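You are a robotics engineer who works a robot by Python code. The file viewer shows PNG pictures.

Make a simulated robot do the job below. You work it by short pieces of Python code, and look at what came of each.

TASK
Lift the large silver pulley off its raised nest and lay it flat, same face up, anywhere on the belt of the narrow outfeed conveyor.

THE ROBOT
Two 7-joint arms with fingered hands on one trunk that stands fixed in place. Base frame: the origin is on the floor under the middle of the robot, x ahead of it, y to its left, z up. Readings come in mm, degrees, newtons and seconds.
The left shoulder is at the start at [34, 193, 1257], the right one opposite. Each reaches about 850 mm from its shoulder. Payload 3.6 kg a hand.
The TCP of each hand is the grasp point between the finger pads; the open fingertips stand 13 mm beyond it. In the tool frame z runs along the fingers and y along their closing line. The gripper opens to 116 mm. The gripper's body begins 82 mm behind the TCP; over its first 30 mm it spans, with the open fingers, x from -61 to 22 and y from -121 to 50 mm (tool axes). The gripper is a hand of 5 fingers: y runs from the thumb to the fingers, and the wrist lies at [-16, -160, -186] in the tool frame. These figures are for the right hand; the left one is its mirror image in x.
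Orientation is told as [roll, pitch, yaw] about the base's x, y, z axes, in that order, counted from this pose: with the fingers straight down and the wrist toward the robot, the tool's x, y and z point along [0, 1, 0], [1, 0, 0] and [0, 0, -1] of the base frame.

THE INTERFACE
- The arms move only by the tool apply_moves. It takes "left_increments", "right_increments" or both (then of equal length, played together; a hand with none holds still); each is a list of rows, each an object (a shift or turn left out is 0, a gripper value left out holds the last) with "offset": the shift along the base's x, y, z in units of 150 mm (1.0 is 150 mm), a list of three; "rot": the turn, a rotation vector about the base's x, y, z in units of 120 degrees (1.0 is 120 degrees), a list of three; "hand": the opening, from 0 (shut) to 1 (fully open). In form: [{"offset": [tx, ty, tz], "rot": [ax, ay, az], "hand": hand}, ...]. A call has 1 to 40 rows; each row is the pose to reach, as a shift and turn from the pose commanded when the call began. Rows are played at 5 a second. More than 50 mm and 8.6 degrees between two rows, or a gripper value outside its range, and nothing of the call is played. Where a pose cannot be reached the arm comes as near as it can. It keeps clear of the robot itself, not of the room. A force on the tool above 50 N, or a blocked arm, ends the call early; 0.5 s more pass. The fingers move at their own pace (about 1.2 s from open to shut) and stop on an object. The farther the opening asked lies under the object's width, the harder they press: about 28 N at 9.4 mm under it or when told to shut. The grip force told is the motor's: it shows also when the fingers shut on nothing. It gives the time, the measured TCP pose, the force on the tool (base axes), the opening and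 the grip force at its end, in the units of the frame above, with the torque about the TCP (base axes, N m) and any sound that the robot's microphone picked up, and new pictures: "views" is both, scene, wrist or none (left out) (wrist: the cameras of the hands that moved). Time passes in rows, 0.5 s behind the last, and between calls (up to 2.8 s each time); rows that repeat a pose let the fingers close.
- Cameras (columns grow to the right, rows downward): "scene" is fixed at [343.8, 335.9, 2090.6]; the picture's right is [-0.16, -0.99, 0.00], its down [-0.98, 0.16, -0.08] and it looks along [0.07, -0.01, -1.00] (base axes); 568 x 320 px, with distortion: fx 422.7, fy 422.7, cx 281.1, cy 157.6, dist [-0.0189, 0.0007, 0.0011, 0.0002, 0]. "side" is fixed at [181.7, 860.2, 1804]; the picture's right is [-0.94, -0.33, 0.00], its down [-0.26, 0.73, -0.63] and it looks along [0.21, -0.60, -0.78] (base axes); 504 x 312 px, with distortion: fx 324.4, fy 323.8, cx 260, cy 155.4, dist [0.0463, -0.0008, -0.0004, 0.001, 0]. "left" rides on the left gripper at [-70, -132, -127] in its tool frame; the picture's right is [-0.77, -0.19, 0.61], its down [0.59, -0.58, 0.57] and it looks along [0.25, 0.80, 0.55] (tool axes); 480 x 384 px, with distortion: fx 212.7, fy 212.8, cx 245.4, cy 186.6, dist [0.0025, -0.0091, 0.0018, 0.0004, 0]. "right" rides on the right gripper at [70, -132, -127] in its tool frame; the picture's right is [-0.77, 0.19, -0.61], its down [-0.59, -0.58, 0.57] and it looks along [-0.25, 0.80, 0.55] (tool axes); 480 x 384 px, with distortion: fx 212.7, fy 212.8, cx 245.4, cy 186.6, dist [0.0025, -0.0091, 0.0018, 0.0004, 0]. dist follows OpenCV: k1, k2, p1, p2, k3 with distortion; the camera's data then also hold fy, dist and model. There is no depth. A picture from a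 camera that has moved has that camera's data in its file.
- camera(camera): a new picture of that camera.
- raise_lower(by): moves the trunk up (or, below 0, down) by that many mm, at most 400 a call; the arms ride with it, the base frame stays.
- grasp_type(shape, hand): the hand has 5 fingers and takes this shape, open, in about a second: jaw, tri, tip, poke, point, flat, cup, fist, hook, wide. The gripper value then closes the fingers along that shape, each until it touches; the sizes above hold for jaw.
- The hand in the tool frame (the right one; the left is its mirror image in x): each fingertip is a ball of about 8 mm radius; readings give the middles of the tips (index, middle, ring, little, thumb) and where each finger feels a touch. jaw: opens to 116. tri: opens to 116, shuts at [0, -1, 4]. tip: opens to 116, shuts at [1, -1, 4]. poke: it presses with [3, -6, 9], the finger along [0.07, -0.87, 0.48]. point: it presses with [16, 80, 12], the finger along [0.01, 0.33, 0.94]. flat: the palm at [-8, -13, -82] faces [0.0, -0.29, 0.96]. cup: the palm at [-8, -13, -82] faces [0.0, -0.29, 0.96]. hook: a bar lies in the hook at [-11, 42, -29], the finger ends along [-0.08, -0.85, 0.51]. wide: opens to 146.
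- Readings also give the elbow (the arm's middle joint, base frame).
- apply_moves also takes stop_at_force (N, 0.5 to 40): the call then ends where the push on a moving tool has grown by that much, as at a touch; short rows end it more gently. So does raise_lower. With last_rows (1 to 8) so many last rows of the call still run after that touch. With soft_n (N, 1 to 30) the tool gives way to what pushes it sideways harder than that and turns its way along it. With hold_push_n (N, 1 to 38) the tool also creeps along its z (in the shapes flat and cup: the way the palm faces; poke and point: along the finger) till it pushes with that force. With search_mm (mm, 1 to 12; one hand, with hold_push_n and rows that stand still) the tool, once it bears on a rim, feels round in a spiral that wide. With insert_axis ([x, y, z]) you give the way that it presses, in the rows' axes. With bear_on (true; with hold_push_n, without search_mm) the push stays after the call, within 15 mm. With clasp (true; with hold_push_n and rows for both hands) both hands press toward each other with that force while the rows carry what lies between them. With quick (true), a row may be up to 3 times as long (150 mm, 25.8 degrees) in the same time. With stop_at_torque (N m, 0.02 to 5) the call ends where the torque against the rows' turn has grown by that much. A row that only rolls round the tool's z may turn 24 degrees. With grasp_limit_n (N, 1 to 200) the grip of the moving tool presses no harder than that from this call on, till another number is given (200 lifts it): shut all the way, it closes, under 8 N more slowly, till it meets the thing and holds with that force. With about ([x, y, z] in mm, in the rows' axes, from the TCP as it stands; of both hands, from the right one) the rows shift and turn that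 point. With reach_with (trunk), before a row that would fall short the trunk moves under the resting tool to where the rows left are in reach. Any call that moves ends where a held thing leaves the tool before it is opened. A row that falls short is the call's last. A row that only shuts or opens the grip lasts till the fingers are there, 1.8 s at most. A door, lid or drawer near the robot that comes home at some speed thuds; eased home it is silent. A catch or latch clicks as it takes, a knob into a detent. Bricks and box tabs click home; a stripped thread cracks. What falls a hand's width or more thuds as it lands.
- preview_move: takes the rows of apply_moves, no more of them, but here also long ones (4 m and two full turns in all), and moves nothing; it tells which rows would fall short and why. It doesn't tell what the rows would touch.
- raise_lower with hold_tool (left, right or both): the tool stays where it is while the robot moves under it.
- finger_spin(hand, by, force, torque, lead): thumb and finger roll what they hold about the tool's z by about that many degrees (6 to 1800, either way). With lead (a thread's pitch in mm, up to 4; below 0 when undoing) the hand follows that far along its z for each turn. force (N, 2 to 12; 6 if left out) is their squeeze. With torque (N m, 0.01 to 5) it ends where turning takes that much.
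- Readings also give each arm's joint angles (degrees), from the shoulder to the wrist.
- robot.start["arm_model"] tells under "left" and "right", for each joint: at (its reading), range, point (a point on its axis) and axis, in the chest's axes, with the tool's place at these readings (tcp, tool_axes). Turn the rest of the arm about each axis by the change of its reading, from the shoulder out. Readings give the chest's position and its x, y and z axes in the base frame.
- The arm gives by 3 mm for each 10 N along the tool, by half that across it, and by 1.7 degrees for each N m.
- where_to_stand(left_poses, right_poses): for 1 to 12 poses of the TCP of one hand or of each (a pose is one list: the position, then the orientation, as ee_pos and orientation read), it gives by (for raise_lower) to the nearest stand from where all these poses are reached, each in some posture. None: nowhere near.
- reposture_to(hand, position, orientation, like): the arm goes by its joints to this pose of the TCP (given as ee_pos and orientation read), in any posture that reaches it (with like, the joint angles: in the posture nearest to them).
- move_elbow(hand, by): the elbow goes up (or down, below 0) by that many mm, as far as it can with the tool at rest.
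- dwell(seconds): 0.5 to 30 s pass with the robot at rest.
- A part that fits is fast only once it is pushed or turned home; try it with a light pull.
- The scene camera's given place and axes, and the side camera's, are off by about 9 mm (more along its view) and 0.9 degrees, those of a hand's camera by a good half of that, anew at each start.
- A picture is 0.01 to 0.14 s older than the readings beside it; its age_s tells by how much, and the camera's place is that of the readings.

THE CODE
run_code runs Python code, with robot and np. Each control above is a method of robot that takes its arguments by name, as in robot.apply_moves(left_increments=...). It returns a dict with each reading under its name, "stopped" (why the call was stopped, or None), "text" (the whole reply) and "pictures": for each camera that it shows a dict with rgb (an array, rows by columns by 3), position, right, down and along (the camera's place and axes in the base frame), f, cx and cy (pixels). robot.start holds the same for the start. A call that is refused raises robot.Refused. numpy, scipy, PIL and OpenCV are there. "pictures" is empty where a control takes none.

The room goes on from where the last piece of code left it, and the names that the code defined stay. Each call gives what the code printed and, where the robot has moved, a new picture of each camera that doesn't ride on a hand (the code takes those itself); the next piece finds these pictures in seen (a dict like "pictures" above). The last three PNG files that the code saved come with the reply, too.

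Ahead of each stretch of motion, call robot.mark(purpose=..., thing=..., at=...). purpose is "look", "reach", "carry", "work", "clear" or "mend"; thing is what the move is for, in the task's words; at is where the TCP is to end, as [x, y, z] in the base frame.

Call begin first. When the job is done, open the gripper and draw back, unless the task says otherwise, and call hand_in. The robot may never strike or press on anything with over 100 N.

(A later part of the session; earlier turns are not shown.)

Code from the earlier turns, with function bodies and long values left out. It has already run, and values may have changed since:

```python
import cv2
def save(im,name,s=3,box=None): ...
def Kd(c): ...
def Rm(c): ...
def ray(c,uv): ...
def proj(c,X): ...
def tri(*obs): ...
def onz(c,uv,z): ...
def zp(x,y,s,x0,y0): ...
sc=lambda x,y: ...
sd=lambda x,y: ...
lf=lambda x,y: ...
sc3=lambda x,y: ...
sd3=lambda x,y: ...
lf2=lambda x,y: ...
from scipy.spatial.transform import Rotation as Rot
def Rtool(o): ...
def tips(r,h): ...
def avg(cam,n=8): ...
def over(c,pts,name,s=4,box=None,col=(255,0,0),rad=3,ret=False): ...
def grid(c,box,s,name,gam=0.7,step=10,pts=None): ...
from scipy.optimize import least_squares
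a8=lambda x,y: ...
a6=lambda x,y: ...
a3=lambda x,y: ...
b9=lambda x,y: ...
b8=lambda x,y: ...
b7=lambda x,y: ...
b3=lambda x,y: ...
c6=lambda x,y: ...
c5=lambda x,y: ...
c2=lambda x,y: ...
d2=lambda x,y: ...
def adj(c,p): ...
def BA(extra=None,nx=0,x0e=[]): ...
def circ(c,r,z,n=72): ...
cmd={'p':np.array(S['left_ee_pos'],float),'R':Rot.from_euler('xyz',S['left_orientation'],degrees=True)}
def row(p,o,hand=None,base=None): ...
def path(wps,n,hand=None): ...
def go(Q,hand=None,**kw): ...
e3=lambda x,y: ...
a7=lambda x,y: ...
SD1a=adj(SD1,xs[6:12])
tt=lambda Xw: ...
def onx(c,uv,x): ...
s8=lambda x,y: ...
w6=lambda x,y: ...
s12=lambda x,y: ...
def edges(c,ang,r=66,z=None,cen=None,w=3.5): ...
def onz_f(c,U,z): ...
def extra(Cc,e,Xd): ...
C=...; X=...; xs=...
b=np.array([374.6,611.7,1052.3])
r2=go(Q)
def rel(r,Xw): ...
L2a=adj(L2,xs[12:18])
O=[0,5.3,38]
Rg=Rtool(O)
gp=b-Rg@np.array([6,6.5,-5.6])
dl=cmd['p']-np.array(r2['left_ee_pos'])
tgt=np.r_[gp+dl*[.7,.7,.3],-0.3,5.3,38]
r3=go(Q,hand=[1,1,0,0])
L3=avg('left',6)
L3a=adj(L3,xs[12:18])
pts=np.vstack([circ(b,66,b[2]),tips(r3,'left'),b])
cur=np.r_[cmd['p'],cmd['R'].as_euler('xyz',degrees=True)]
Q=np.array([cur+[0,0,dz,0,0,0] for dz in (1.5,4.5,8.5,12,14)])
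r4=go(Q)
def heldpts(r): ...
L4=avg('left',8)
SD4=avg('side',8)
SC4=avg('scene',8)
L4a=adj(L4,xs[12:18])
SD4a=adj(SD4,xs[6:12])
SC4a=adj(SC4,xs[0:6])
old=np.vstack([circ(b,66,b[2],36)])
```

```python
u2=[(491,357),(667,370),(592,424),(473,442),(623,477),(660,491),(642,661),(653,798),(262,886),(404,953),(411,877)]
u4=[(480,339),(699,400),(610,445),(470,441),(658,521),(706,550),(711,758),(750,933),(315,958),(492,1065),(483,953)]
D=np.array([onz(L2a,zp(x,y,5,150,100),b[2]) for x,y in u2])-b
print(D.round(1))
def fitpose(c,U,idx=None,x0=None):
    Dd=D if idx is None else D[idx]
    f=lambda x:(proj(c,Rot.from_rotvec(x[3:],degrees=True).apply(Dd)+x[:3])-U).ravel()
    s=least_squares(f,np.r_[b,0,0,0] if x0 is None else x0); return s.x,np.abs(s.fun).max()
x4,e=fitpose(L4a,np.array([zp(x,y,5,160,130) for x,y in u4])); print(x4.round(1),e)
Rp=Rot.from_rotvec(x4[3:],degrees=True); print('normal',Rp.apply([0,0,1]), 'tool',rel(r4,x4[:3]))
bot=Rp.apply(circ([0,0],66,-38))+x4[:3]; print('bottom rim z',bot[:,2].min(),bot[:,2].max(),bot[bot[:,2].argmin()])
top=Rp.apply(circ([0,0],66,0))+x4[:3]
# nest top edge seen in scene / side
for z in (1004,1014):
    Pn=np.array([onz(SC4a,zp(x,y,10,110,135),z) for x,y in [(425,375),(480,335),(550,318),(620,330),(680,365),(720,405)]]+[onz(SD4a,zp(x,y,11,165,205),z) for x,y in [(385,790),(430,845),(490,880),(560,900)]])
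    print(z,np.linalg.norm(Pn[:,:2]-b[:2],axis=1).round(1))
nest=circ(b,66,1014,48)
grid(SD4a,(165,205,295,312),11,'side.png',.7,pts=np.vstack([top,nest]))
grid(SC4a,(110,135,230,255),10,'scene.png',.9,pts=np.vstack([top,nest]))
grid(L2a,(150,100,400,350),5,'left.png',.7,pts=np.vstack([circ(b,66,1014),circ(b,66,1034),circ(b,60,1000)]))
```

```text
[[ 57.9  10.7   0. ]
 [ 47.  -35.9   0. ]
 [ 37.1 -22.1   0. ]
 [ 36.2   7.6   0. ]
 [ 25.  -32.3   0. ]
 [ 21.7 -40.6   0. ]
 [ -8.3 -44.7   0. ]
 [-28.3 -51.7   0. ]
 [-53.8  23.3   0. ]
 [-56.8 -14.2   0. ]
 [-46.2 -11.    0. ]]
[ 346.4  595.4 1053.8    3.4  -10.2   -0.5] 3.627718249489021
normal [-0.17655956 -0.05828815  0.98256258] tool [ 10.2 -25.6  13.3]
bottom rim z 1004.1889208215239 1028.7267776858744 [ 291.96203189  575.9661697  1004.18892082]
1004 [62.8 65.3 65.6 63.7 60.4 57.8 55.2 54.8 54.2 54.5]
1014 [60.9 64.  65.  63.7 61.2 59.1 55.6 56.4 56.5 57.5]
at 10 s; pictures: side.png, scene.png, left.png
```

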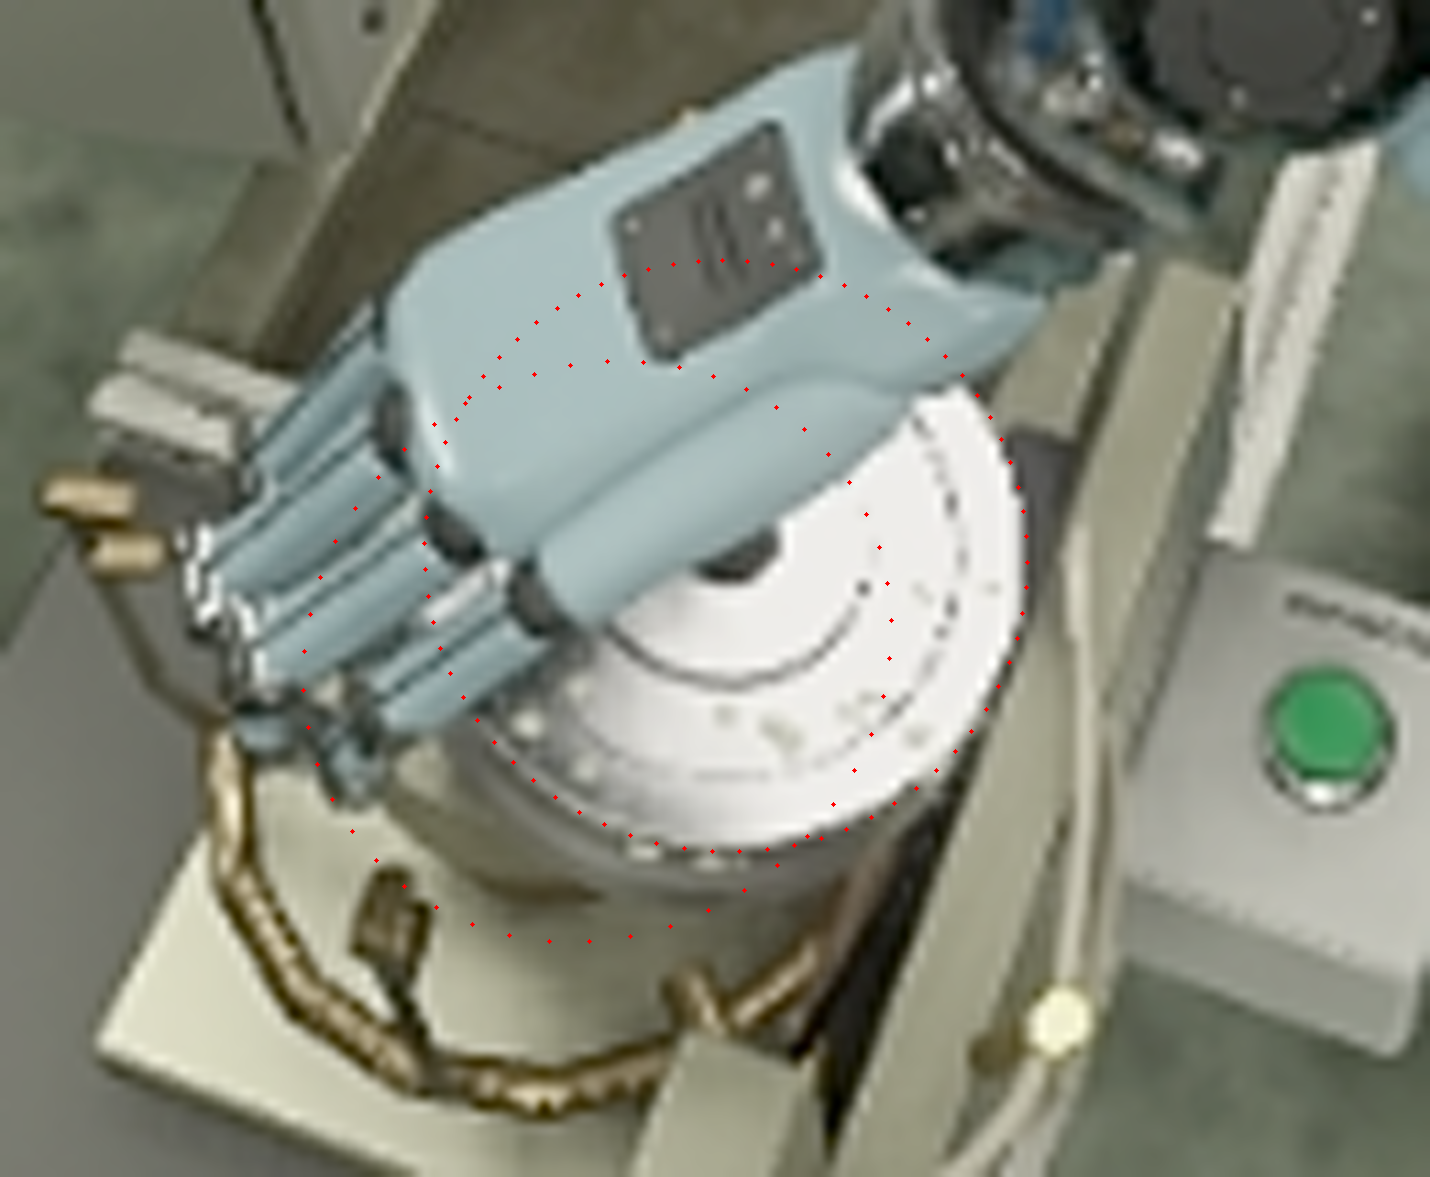

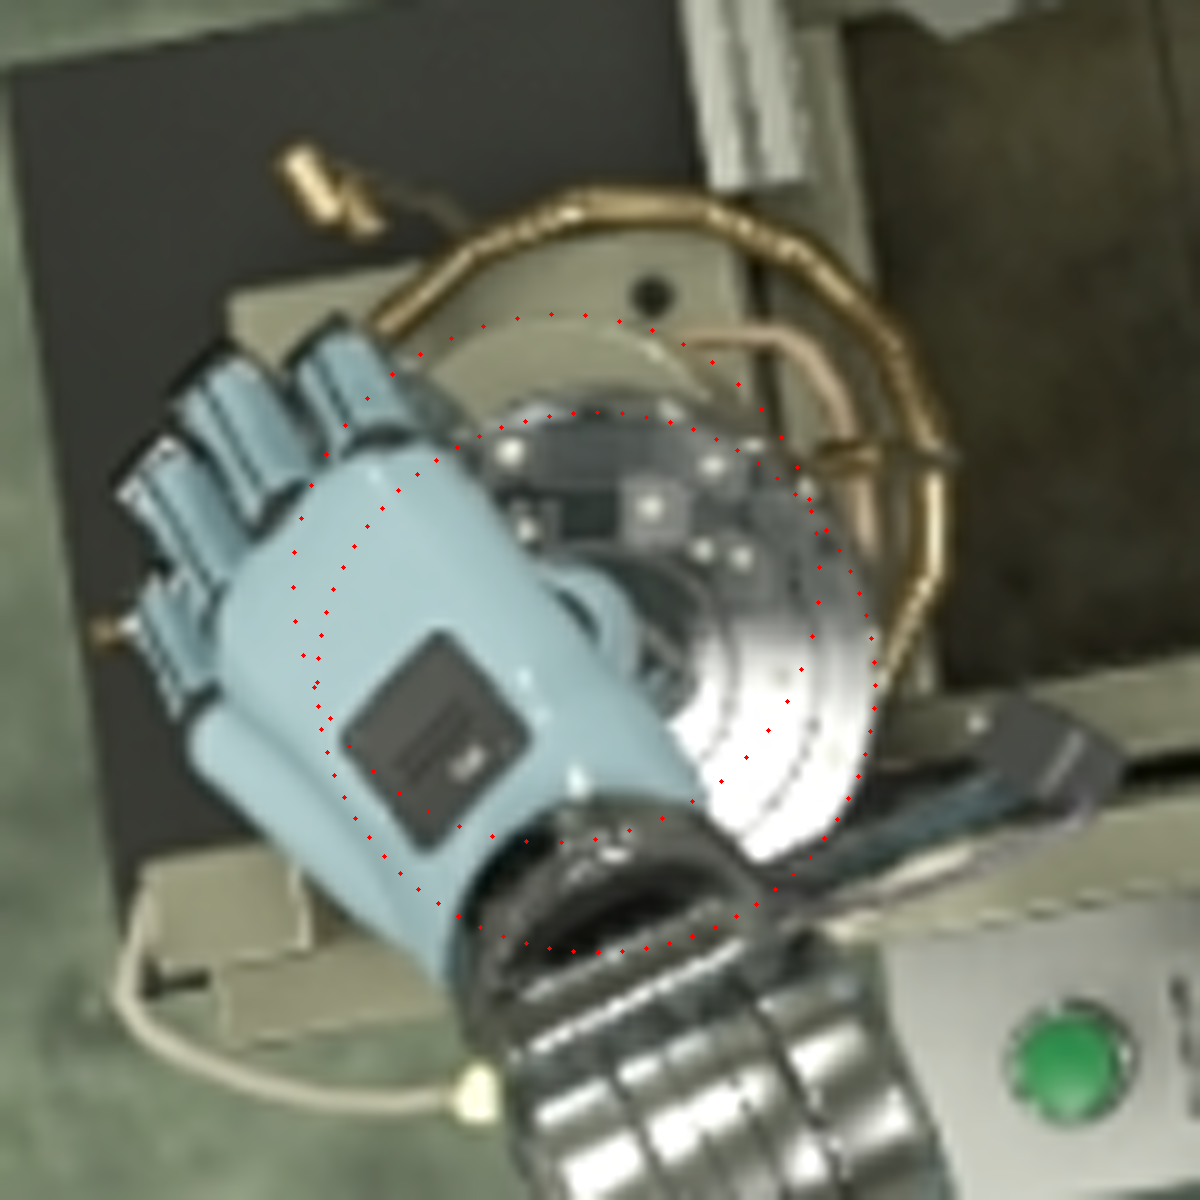

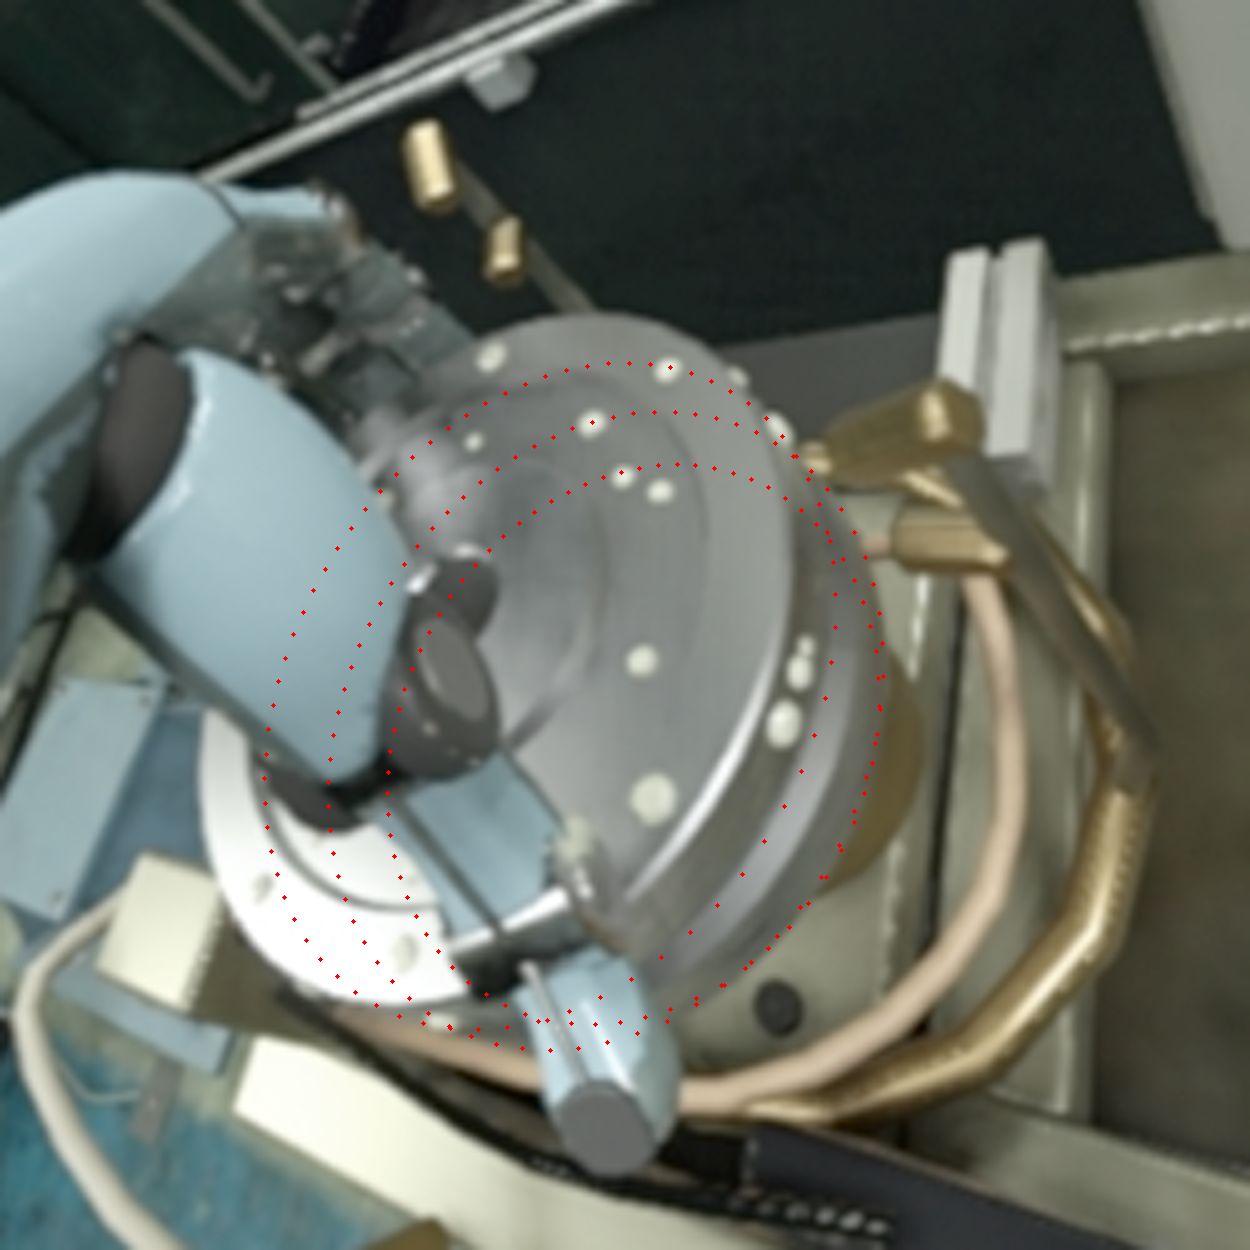

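```python
robot.mark(purpose='mend',thing='large silver pulley',at=[374.,604.,1064.])
r5=robot.dwell(seconds=0.5); print('\n'.join(l for l in r5['text'].split('\n') if not l.startswith('right')))
L4=avg('left',8);SD4=avg('side',12);SC4=avg('scene',12)
L4a=adj(L4,xs[12:18]);SD4a=adj(SD4,xs[6:12]);SC4a=adj(SC4,xs[0:6])
def enh(c,box,s,name,lo,hi,pts=None):
    d=dict(c); d['rgb']=np.clip((c['rgb'].astype(float)-lo)*255/(hi-lo),0,255).astype(np.uint8); grid(d,box,s,name,1,pts=pts)
enh(SC4a,(135,145,210,205),16,'scene.png',40,190)
enh(SD4a,(180,250,260,312),16,'side.png',30,200)
enh(L4a,(260,160,400,384),6,'left.png',10,200)
```

```text
clock: 10.5
left_ee_pos: [371.2, 601.6, 1067.6]
left_orientation: [-0.2, 5.5, 38.0]
left_ft_force: [-4.0, -0.5, 9.5]
left_mean force: [-0.6, 0.43, 5.66]
left_ft_torque: [-0.11, 0.19, -0.05]
left_grip_width: 30.1
left_finger_force: 23.8
left_shape: wide
left_fingertips: [[-6.9, 23.5, 3.8], [10.5, 28.1, 4.0], [27.1, 58.3, 0.2], [43.3, 34.0, -15.1], [0.5, -21.4, 4.5]]
left_touch: [[-5.0, 18.6, 8.1], [9.9, 21.9, 7.5], -, -, [0.7, -19.2, 9.9]]
left_joint angles: [-12.1, 62.0, 42.4, 107.6, 47.8, -83.6, 27.7]
left_elbow: [2.4, 476.6, 1127.3]
trunk travel left (down, up): [-450.0, 312.0]
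chest position: [13.4, -0.9, 1257.8]
chest axes: [[0.9988, 0.0008, -0.0498], [-0.0008, 1.0, 0.0008], [0.0498, -0.0007, 0.9988]]
at 10 s; pictures: scene, side, scene.png, side.png, left.png
```

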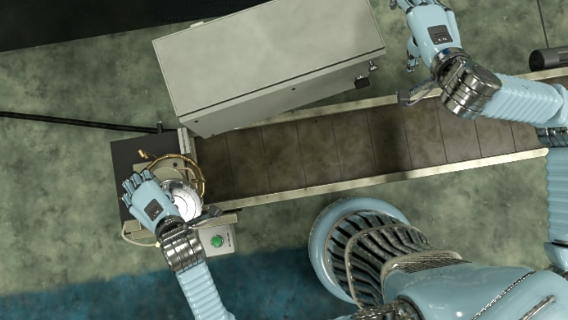

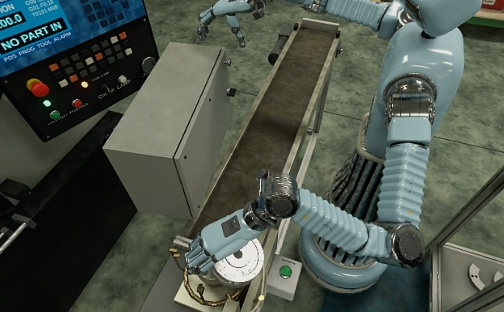

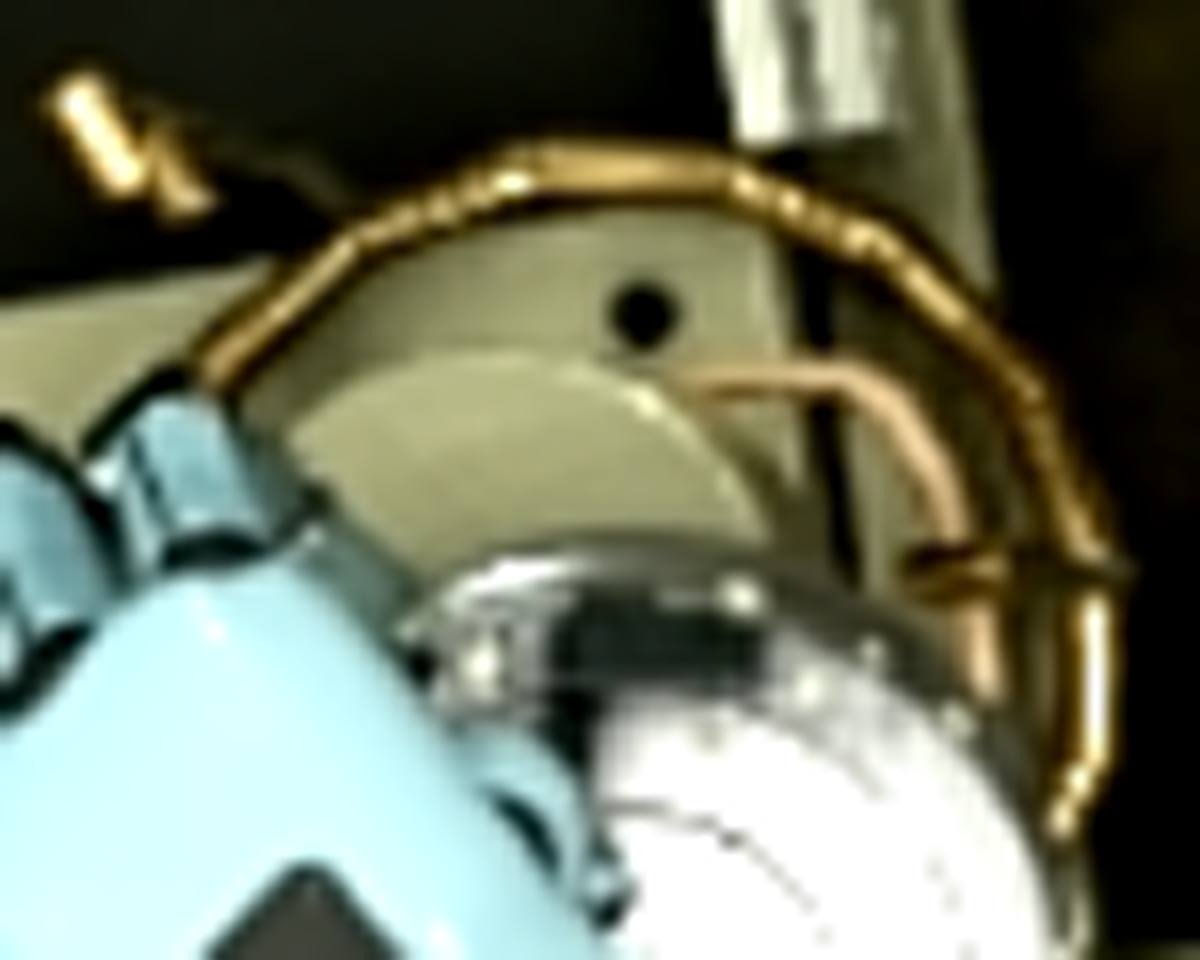

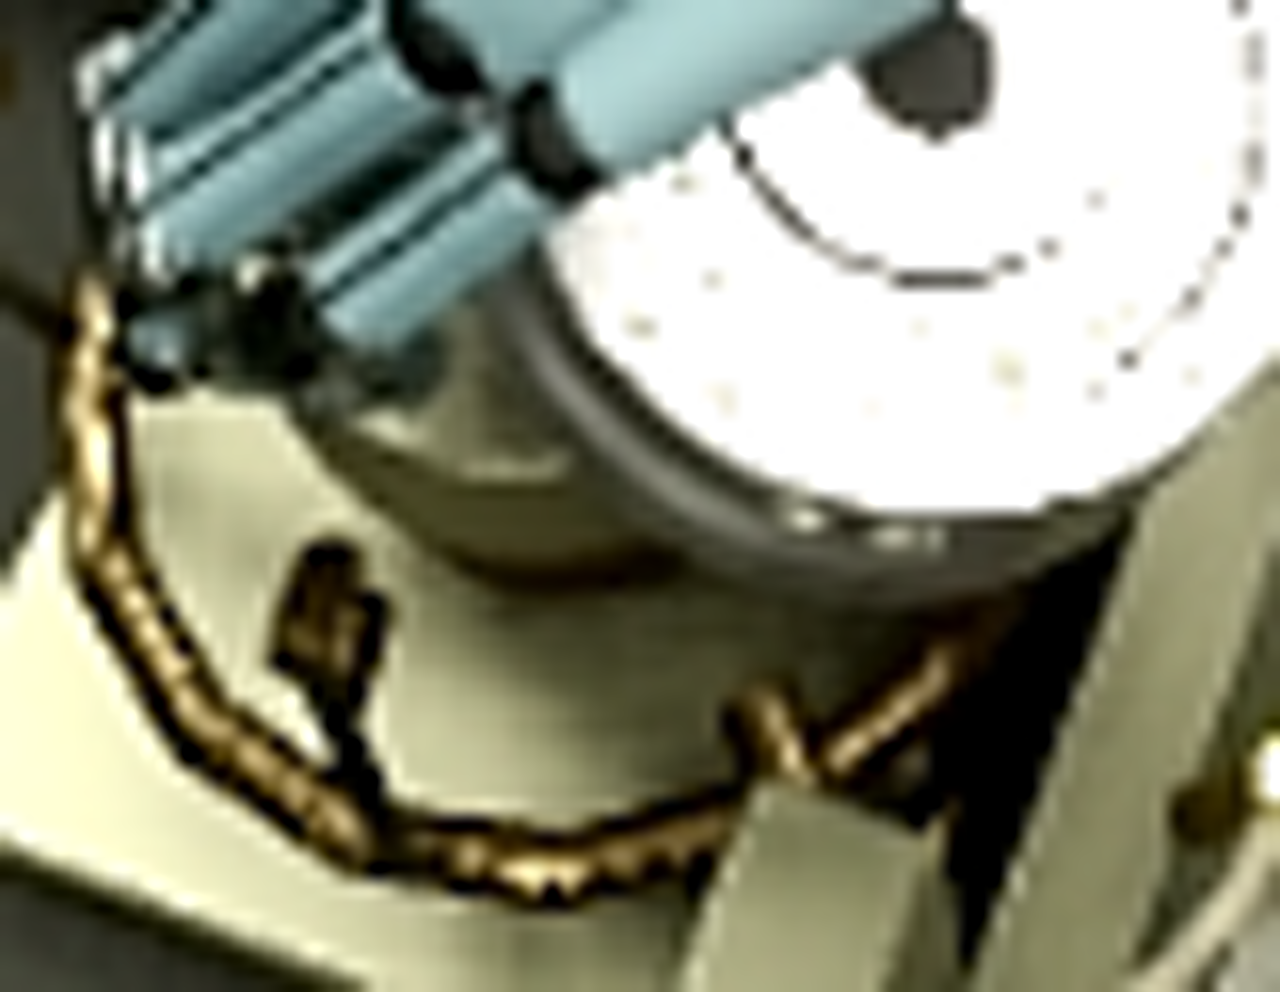

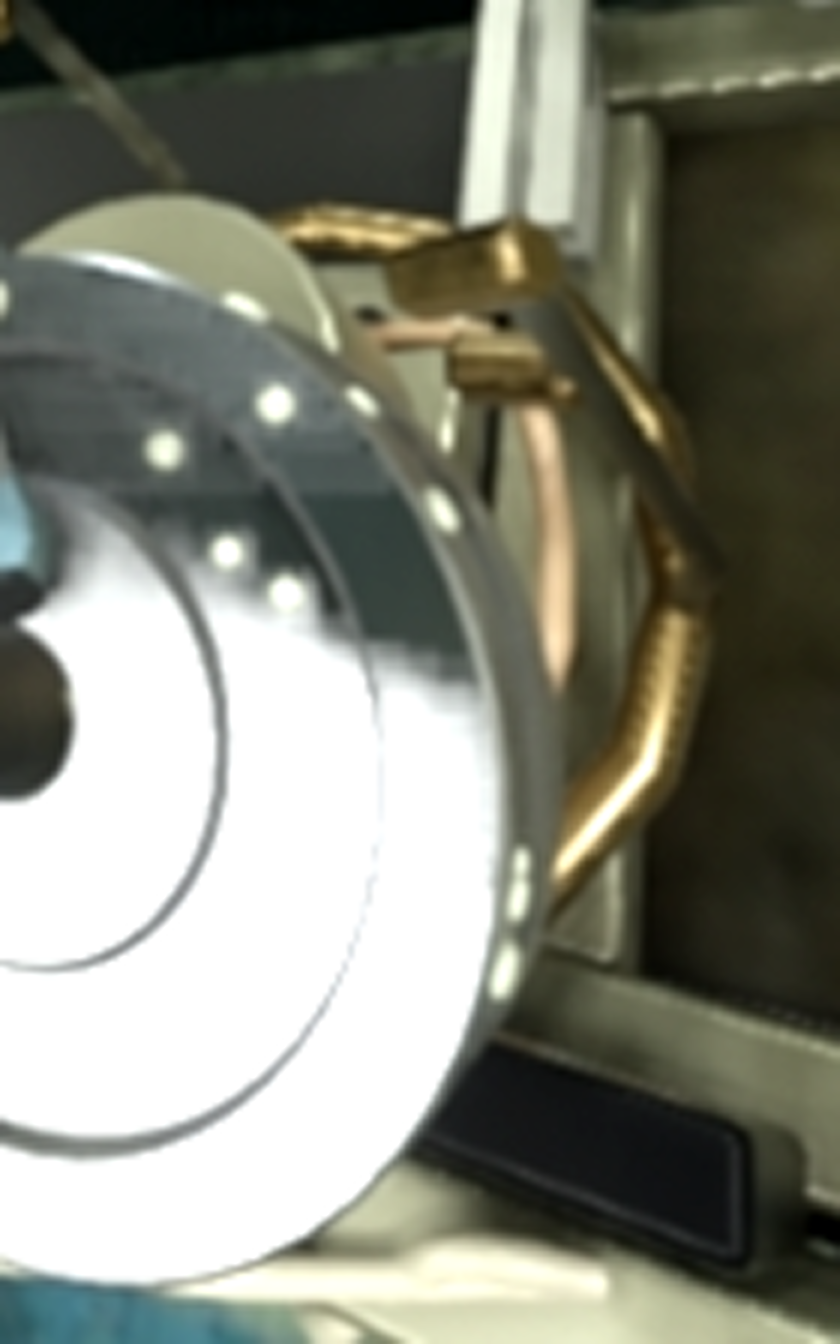

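```python
print(L4['position'],L4.get('age_s'))
grid(L4a,(170,130,420,384),5,'left.png',1.3)
grid(SD4a,(175,205,305,312),11,'side.png',1)
grid(SC4a,(120,140,240,260),10,'scene.png',1)
```

```text
[ 319.7  474.7 1206.3] 0.093
at 10 s; pictures: left.png, side.png, scene.png
```

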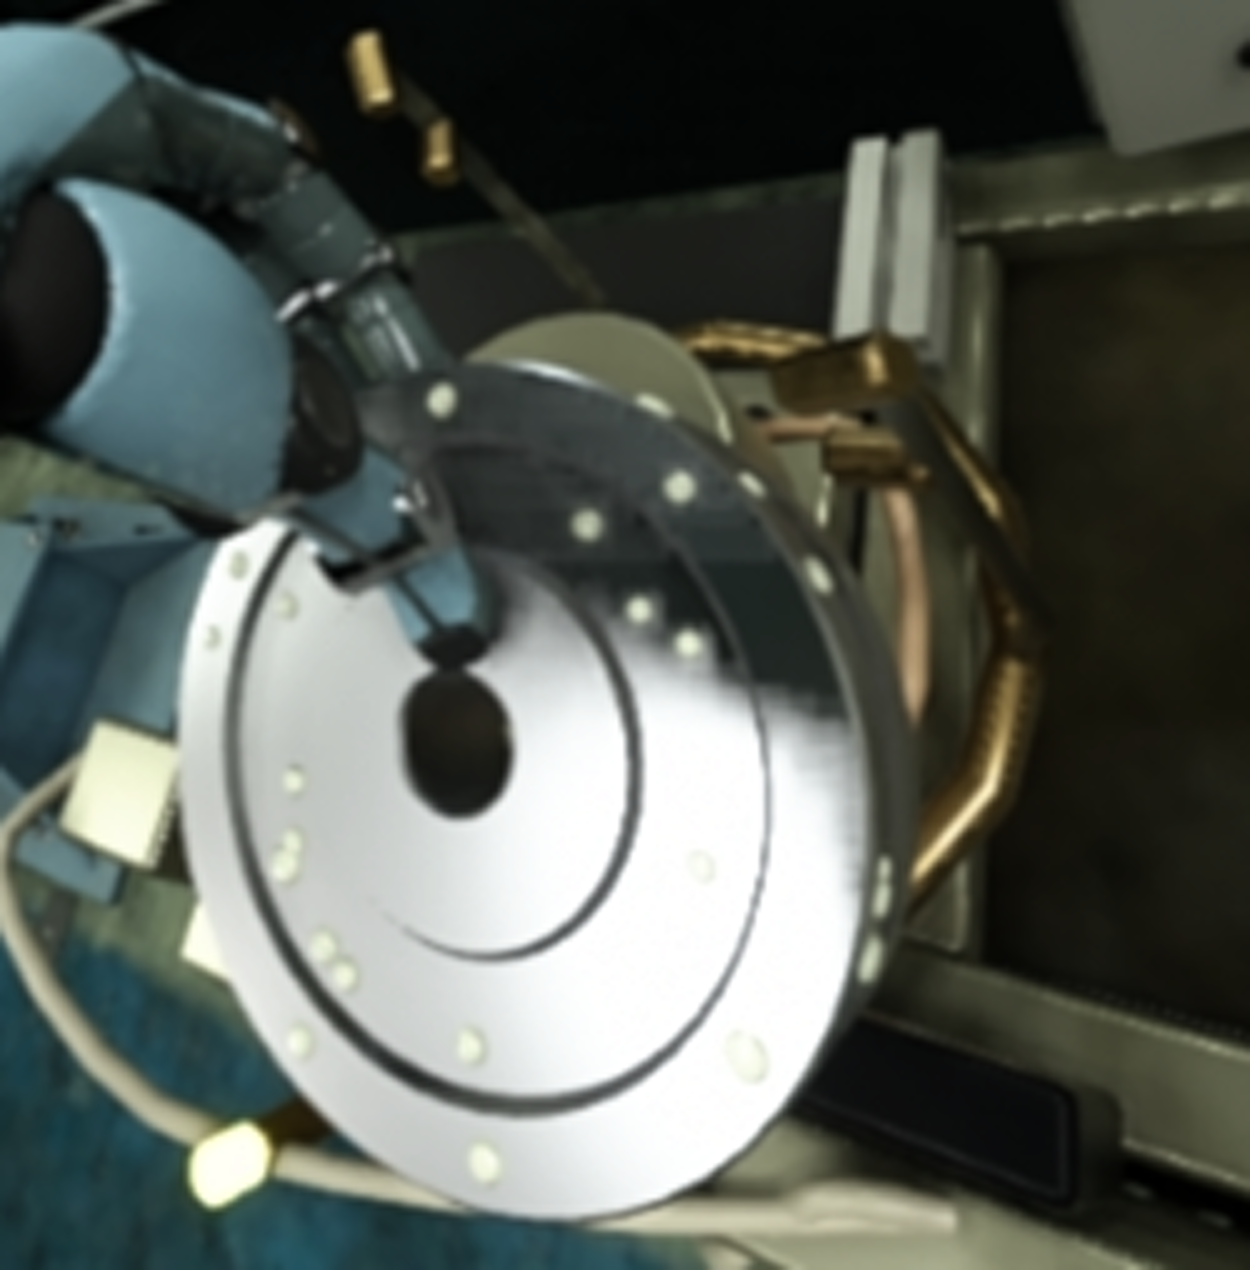

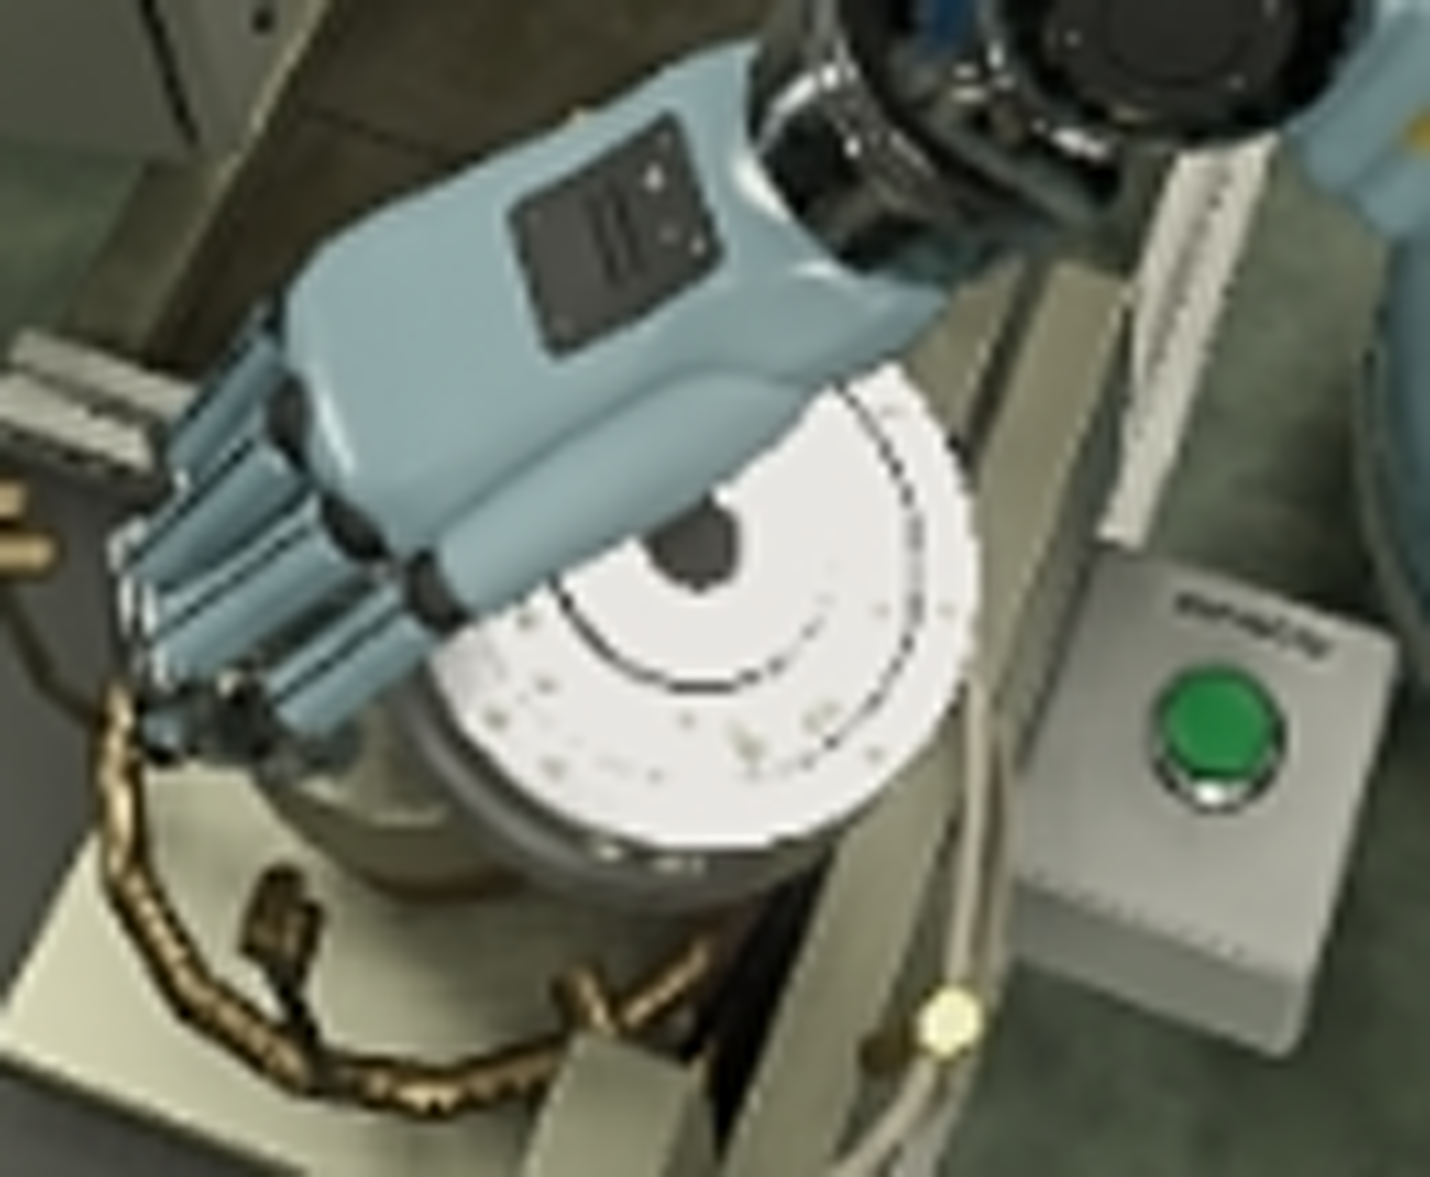

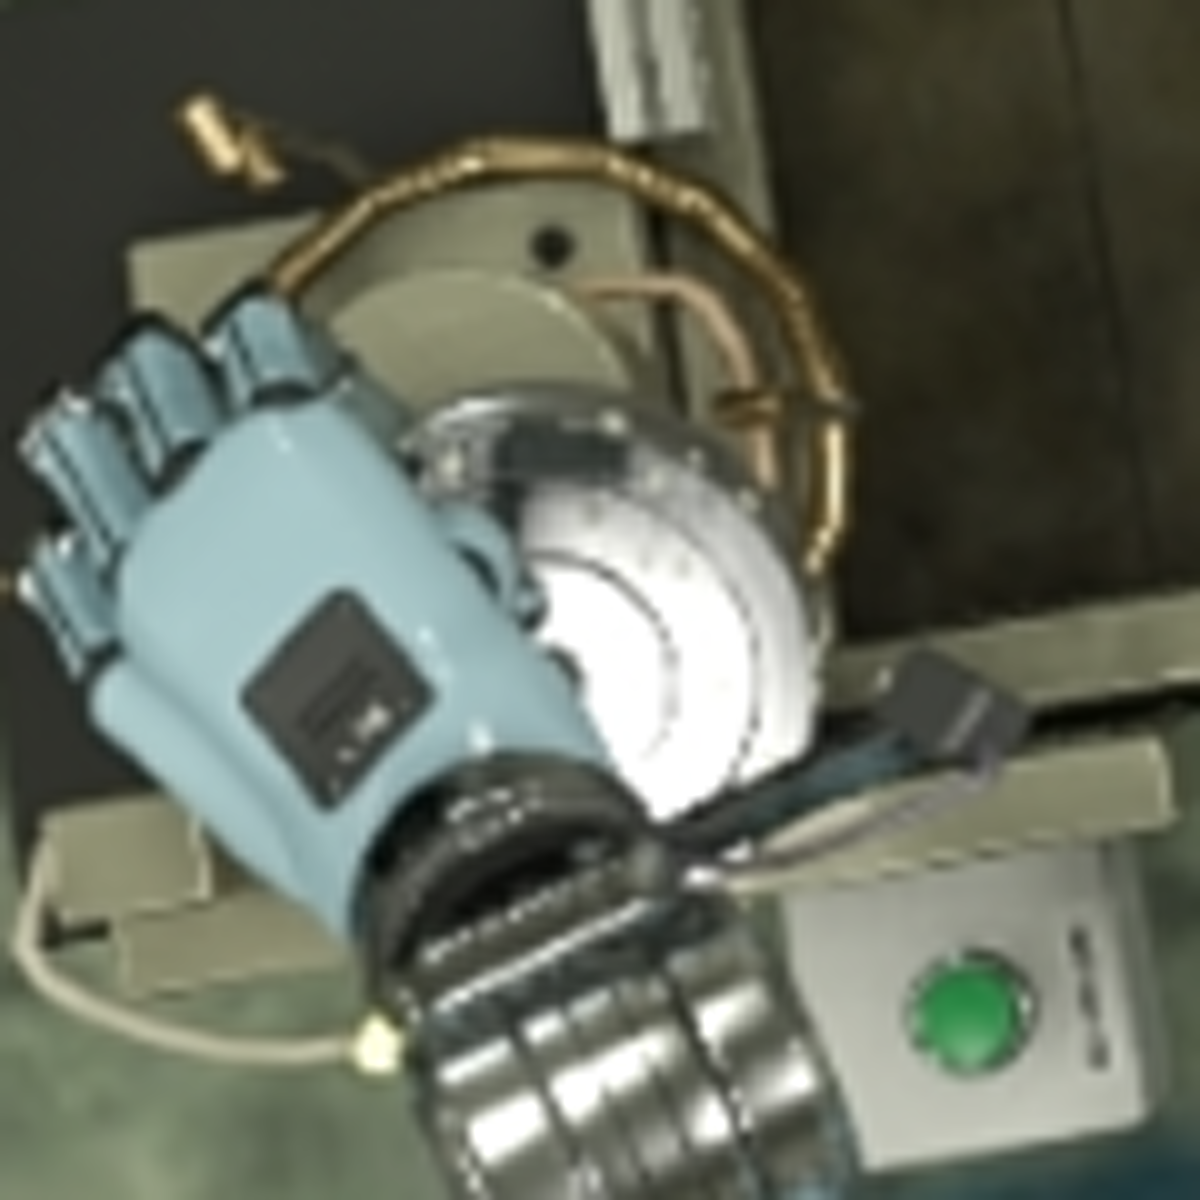

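```python
l5=lambda x,y:zp(x,y,5,170,130); s11=lambda x,y:zp(x,y,11,175,205); k10=lambda x,y:zp(x,y,10,120,140)
def plane_pts(c,U,p0,n):
    K,d=Kd(c); p=cv2.undistortPoints(np.array(U,float)[:,None],K,d)[:,0]; V=np.c_[p,np.ones(len(p))]@Rm(c); o=c['position']
    return o+V*(((p0-o)@n)/(V@n))[:,None]
def nrm(x): n=np.array([x[3],x[4],1.]); return n/np.linalg.norm(n)
obs=[(L4a,[l5(*p) for p in [(500,360),(600,385),(230,505),(195,590),(179,720),(195,870),(250,1020),(350,1135),(450,1200),(560,1219),(680,1195),(780,1115),(845,1000),(869,800),(840,650),(760,510)]],.7),
     (SD4a,[s11(*p) for p in [(900,375),(960,480),(980,580),(950,700),(880,790),(800,835),(720,847),(600,825),(500,760),(435,665)]],2)]
def f(x):
    r=[(np.linalg.norm(plane_pts(c,U,x[:3],nrm(x))-x[:3],axis=1)-66)/s for c,U,s in obs]
    r.append((proj(L4a,x[:3])[0]-l5(458,742))/.7); r.append((proj(SD4a,x[:3])[0]-s11(692,543))/.5)
    return np.concatenate(r)
s=least_squares(f,[335,590,1055,-.3,-.1]); pc=s.x[:3]; pn=nrm(s.x); print(pc.round(1),pn.round(3),np.degrees(np.arccos(pn[2])),np.degrees(np.arctan2(pn[1],pn[0])),s.fun.round(1))
print('in tool',rel(r5,pc),(Rtool(r5['left_orientation']).T@pn).round(3))
# nest top
obsn=[(L4a,[l5(*p) for p in [(475,350),(520,322),(590,312),(650,325),(700,365),(728,425)]],.7),
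      (SC4a,[zp(x,y,16,135,145) for x,y in [(290,425),(380,370),(490,350),(590,370),(690,435),(765,530)]],2),
      (SD4a,[zp(x,y,16,180,250) for x,y in [(350,415),(420,455),(500,478),(560,470)]],2)]
g=lambda x:np.concatenate([(np.linalg.norm(onz_f(c,np.array(U),x[2])[:,:2]-x[:2],axis=1)-x[3])/s for c,U,s in obsn])
sn=least_squares(g,[390,610,1014,48]); print('nest',sn.x.round(1),np.sqrt(np.diag(np.linalg.inv(sn.jac.T@sn.jac))).round(1),sn.fun.round(1))
def ring(h,r=66,n=72):
    e1=np.cross(pn,[0,0,1]);e1/=np.linalg.norm(e1);e2=np.cross(pn,e1);t=np.linspace(0,2*np.pi,n,endpoint=False)
    return pc-h*pn+r*(np.outer(np.cos(t),e1)+np.outer(np.sin(t),e2))
bot=ring(38); print('lowest',bot[bot[:,2].argmin()].round(1),'COM',(pc-19*pn).round(1),'bottom centre',(pc-38*pn).round(1))
print('black bar',tri((L4a,l5(1070,1100)),(SD1a,s8(858,592))),tri((L4a,l5(1072,1205)),(SD1a,s8(897,600))))
print('black bar',tri((L4a,l5(1070,1100)),(C['l0'],c5(565,1312)[1])))
print('cable end',tri((L4a,l5(955,1215)),(SD1a,s8(905,655))),tri((L4a,l5(955,1215)),(SC4a,k10(905,775))))
print('beige bar',tri((SC4a,k10(1160,738)),(SD4a,s11(1062,262))),tri((SC4a,k10(1172,820)),(SD4a,s11(1130,285))))
pts=np.vstack([ring(0),ring(38),circ(sn.x,sn.x[3],sn.x[2])])
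grid(L4a,(170,130,420,384),5,'left.png',1,pts=pts)
grid(SD4a,(175,205,305,312),11,'side.png',.8,pts=pts)
enh(L4a,(235,250,290,305),18,'scene.png',10,120)
```

```text
[ 332.   589.2 1051.2] [-0.319 -0.102  0.942] 19.57541003133647 -162.30599156365437 [-0.5 -0.4  1.4  0.6 -1.5 -1.1  1.3  0.2  0.7 -0.4 -0.3 -0.7 -0.6 -0.6
  0.3  0.  -0.   0.2  0.6  0.  -0.1 -0.2 -0.6 -0.6 -0.5 -0.8 -1.3  0.1
  0.2 -0.6]
in tool [ 14.5 -36.8  20. ] [ 0.113 -0.403 -0.908]
nest [ 392.2  610.6 1012.6   46.8] [1.5 0.7 1.4 0.7] [-0.6  0.9 -0.4 -0.  -0.1 -0.3  0.2  0.3  0.3  0.2 -0.   0.6 -0.8 -0.3
  0.5  0.3]
lowest [284.9 574.2 993.3] COM [ 338.   591.2 1033.3] bottom centre [ 344.1  593.1 1015.4]
black bar (array([309.2, 513.6, 965.4]), [1.0, 1.0]) (array([295.3, 512.8, 968. ]), [1.1, 1.1])
black bar (array([308.7, 512.3, 968.4]), [0.5, 0.5])
cable end (array([287. , 529.6, 966.2]), [0.6, 0.6]) (array([ 299.1,  502.6, 1076.5]), [2.8, 2.8])
beige bar (array([289.6, 452.2, 953.2]), [0.8, 0.8]) (array([269.4, 452.8, 954.8]), [0.7, 0.7])
at 10 s; pictures: left.png, side.png, scene.png
```

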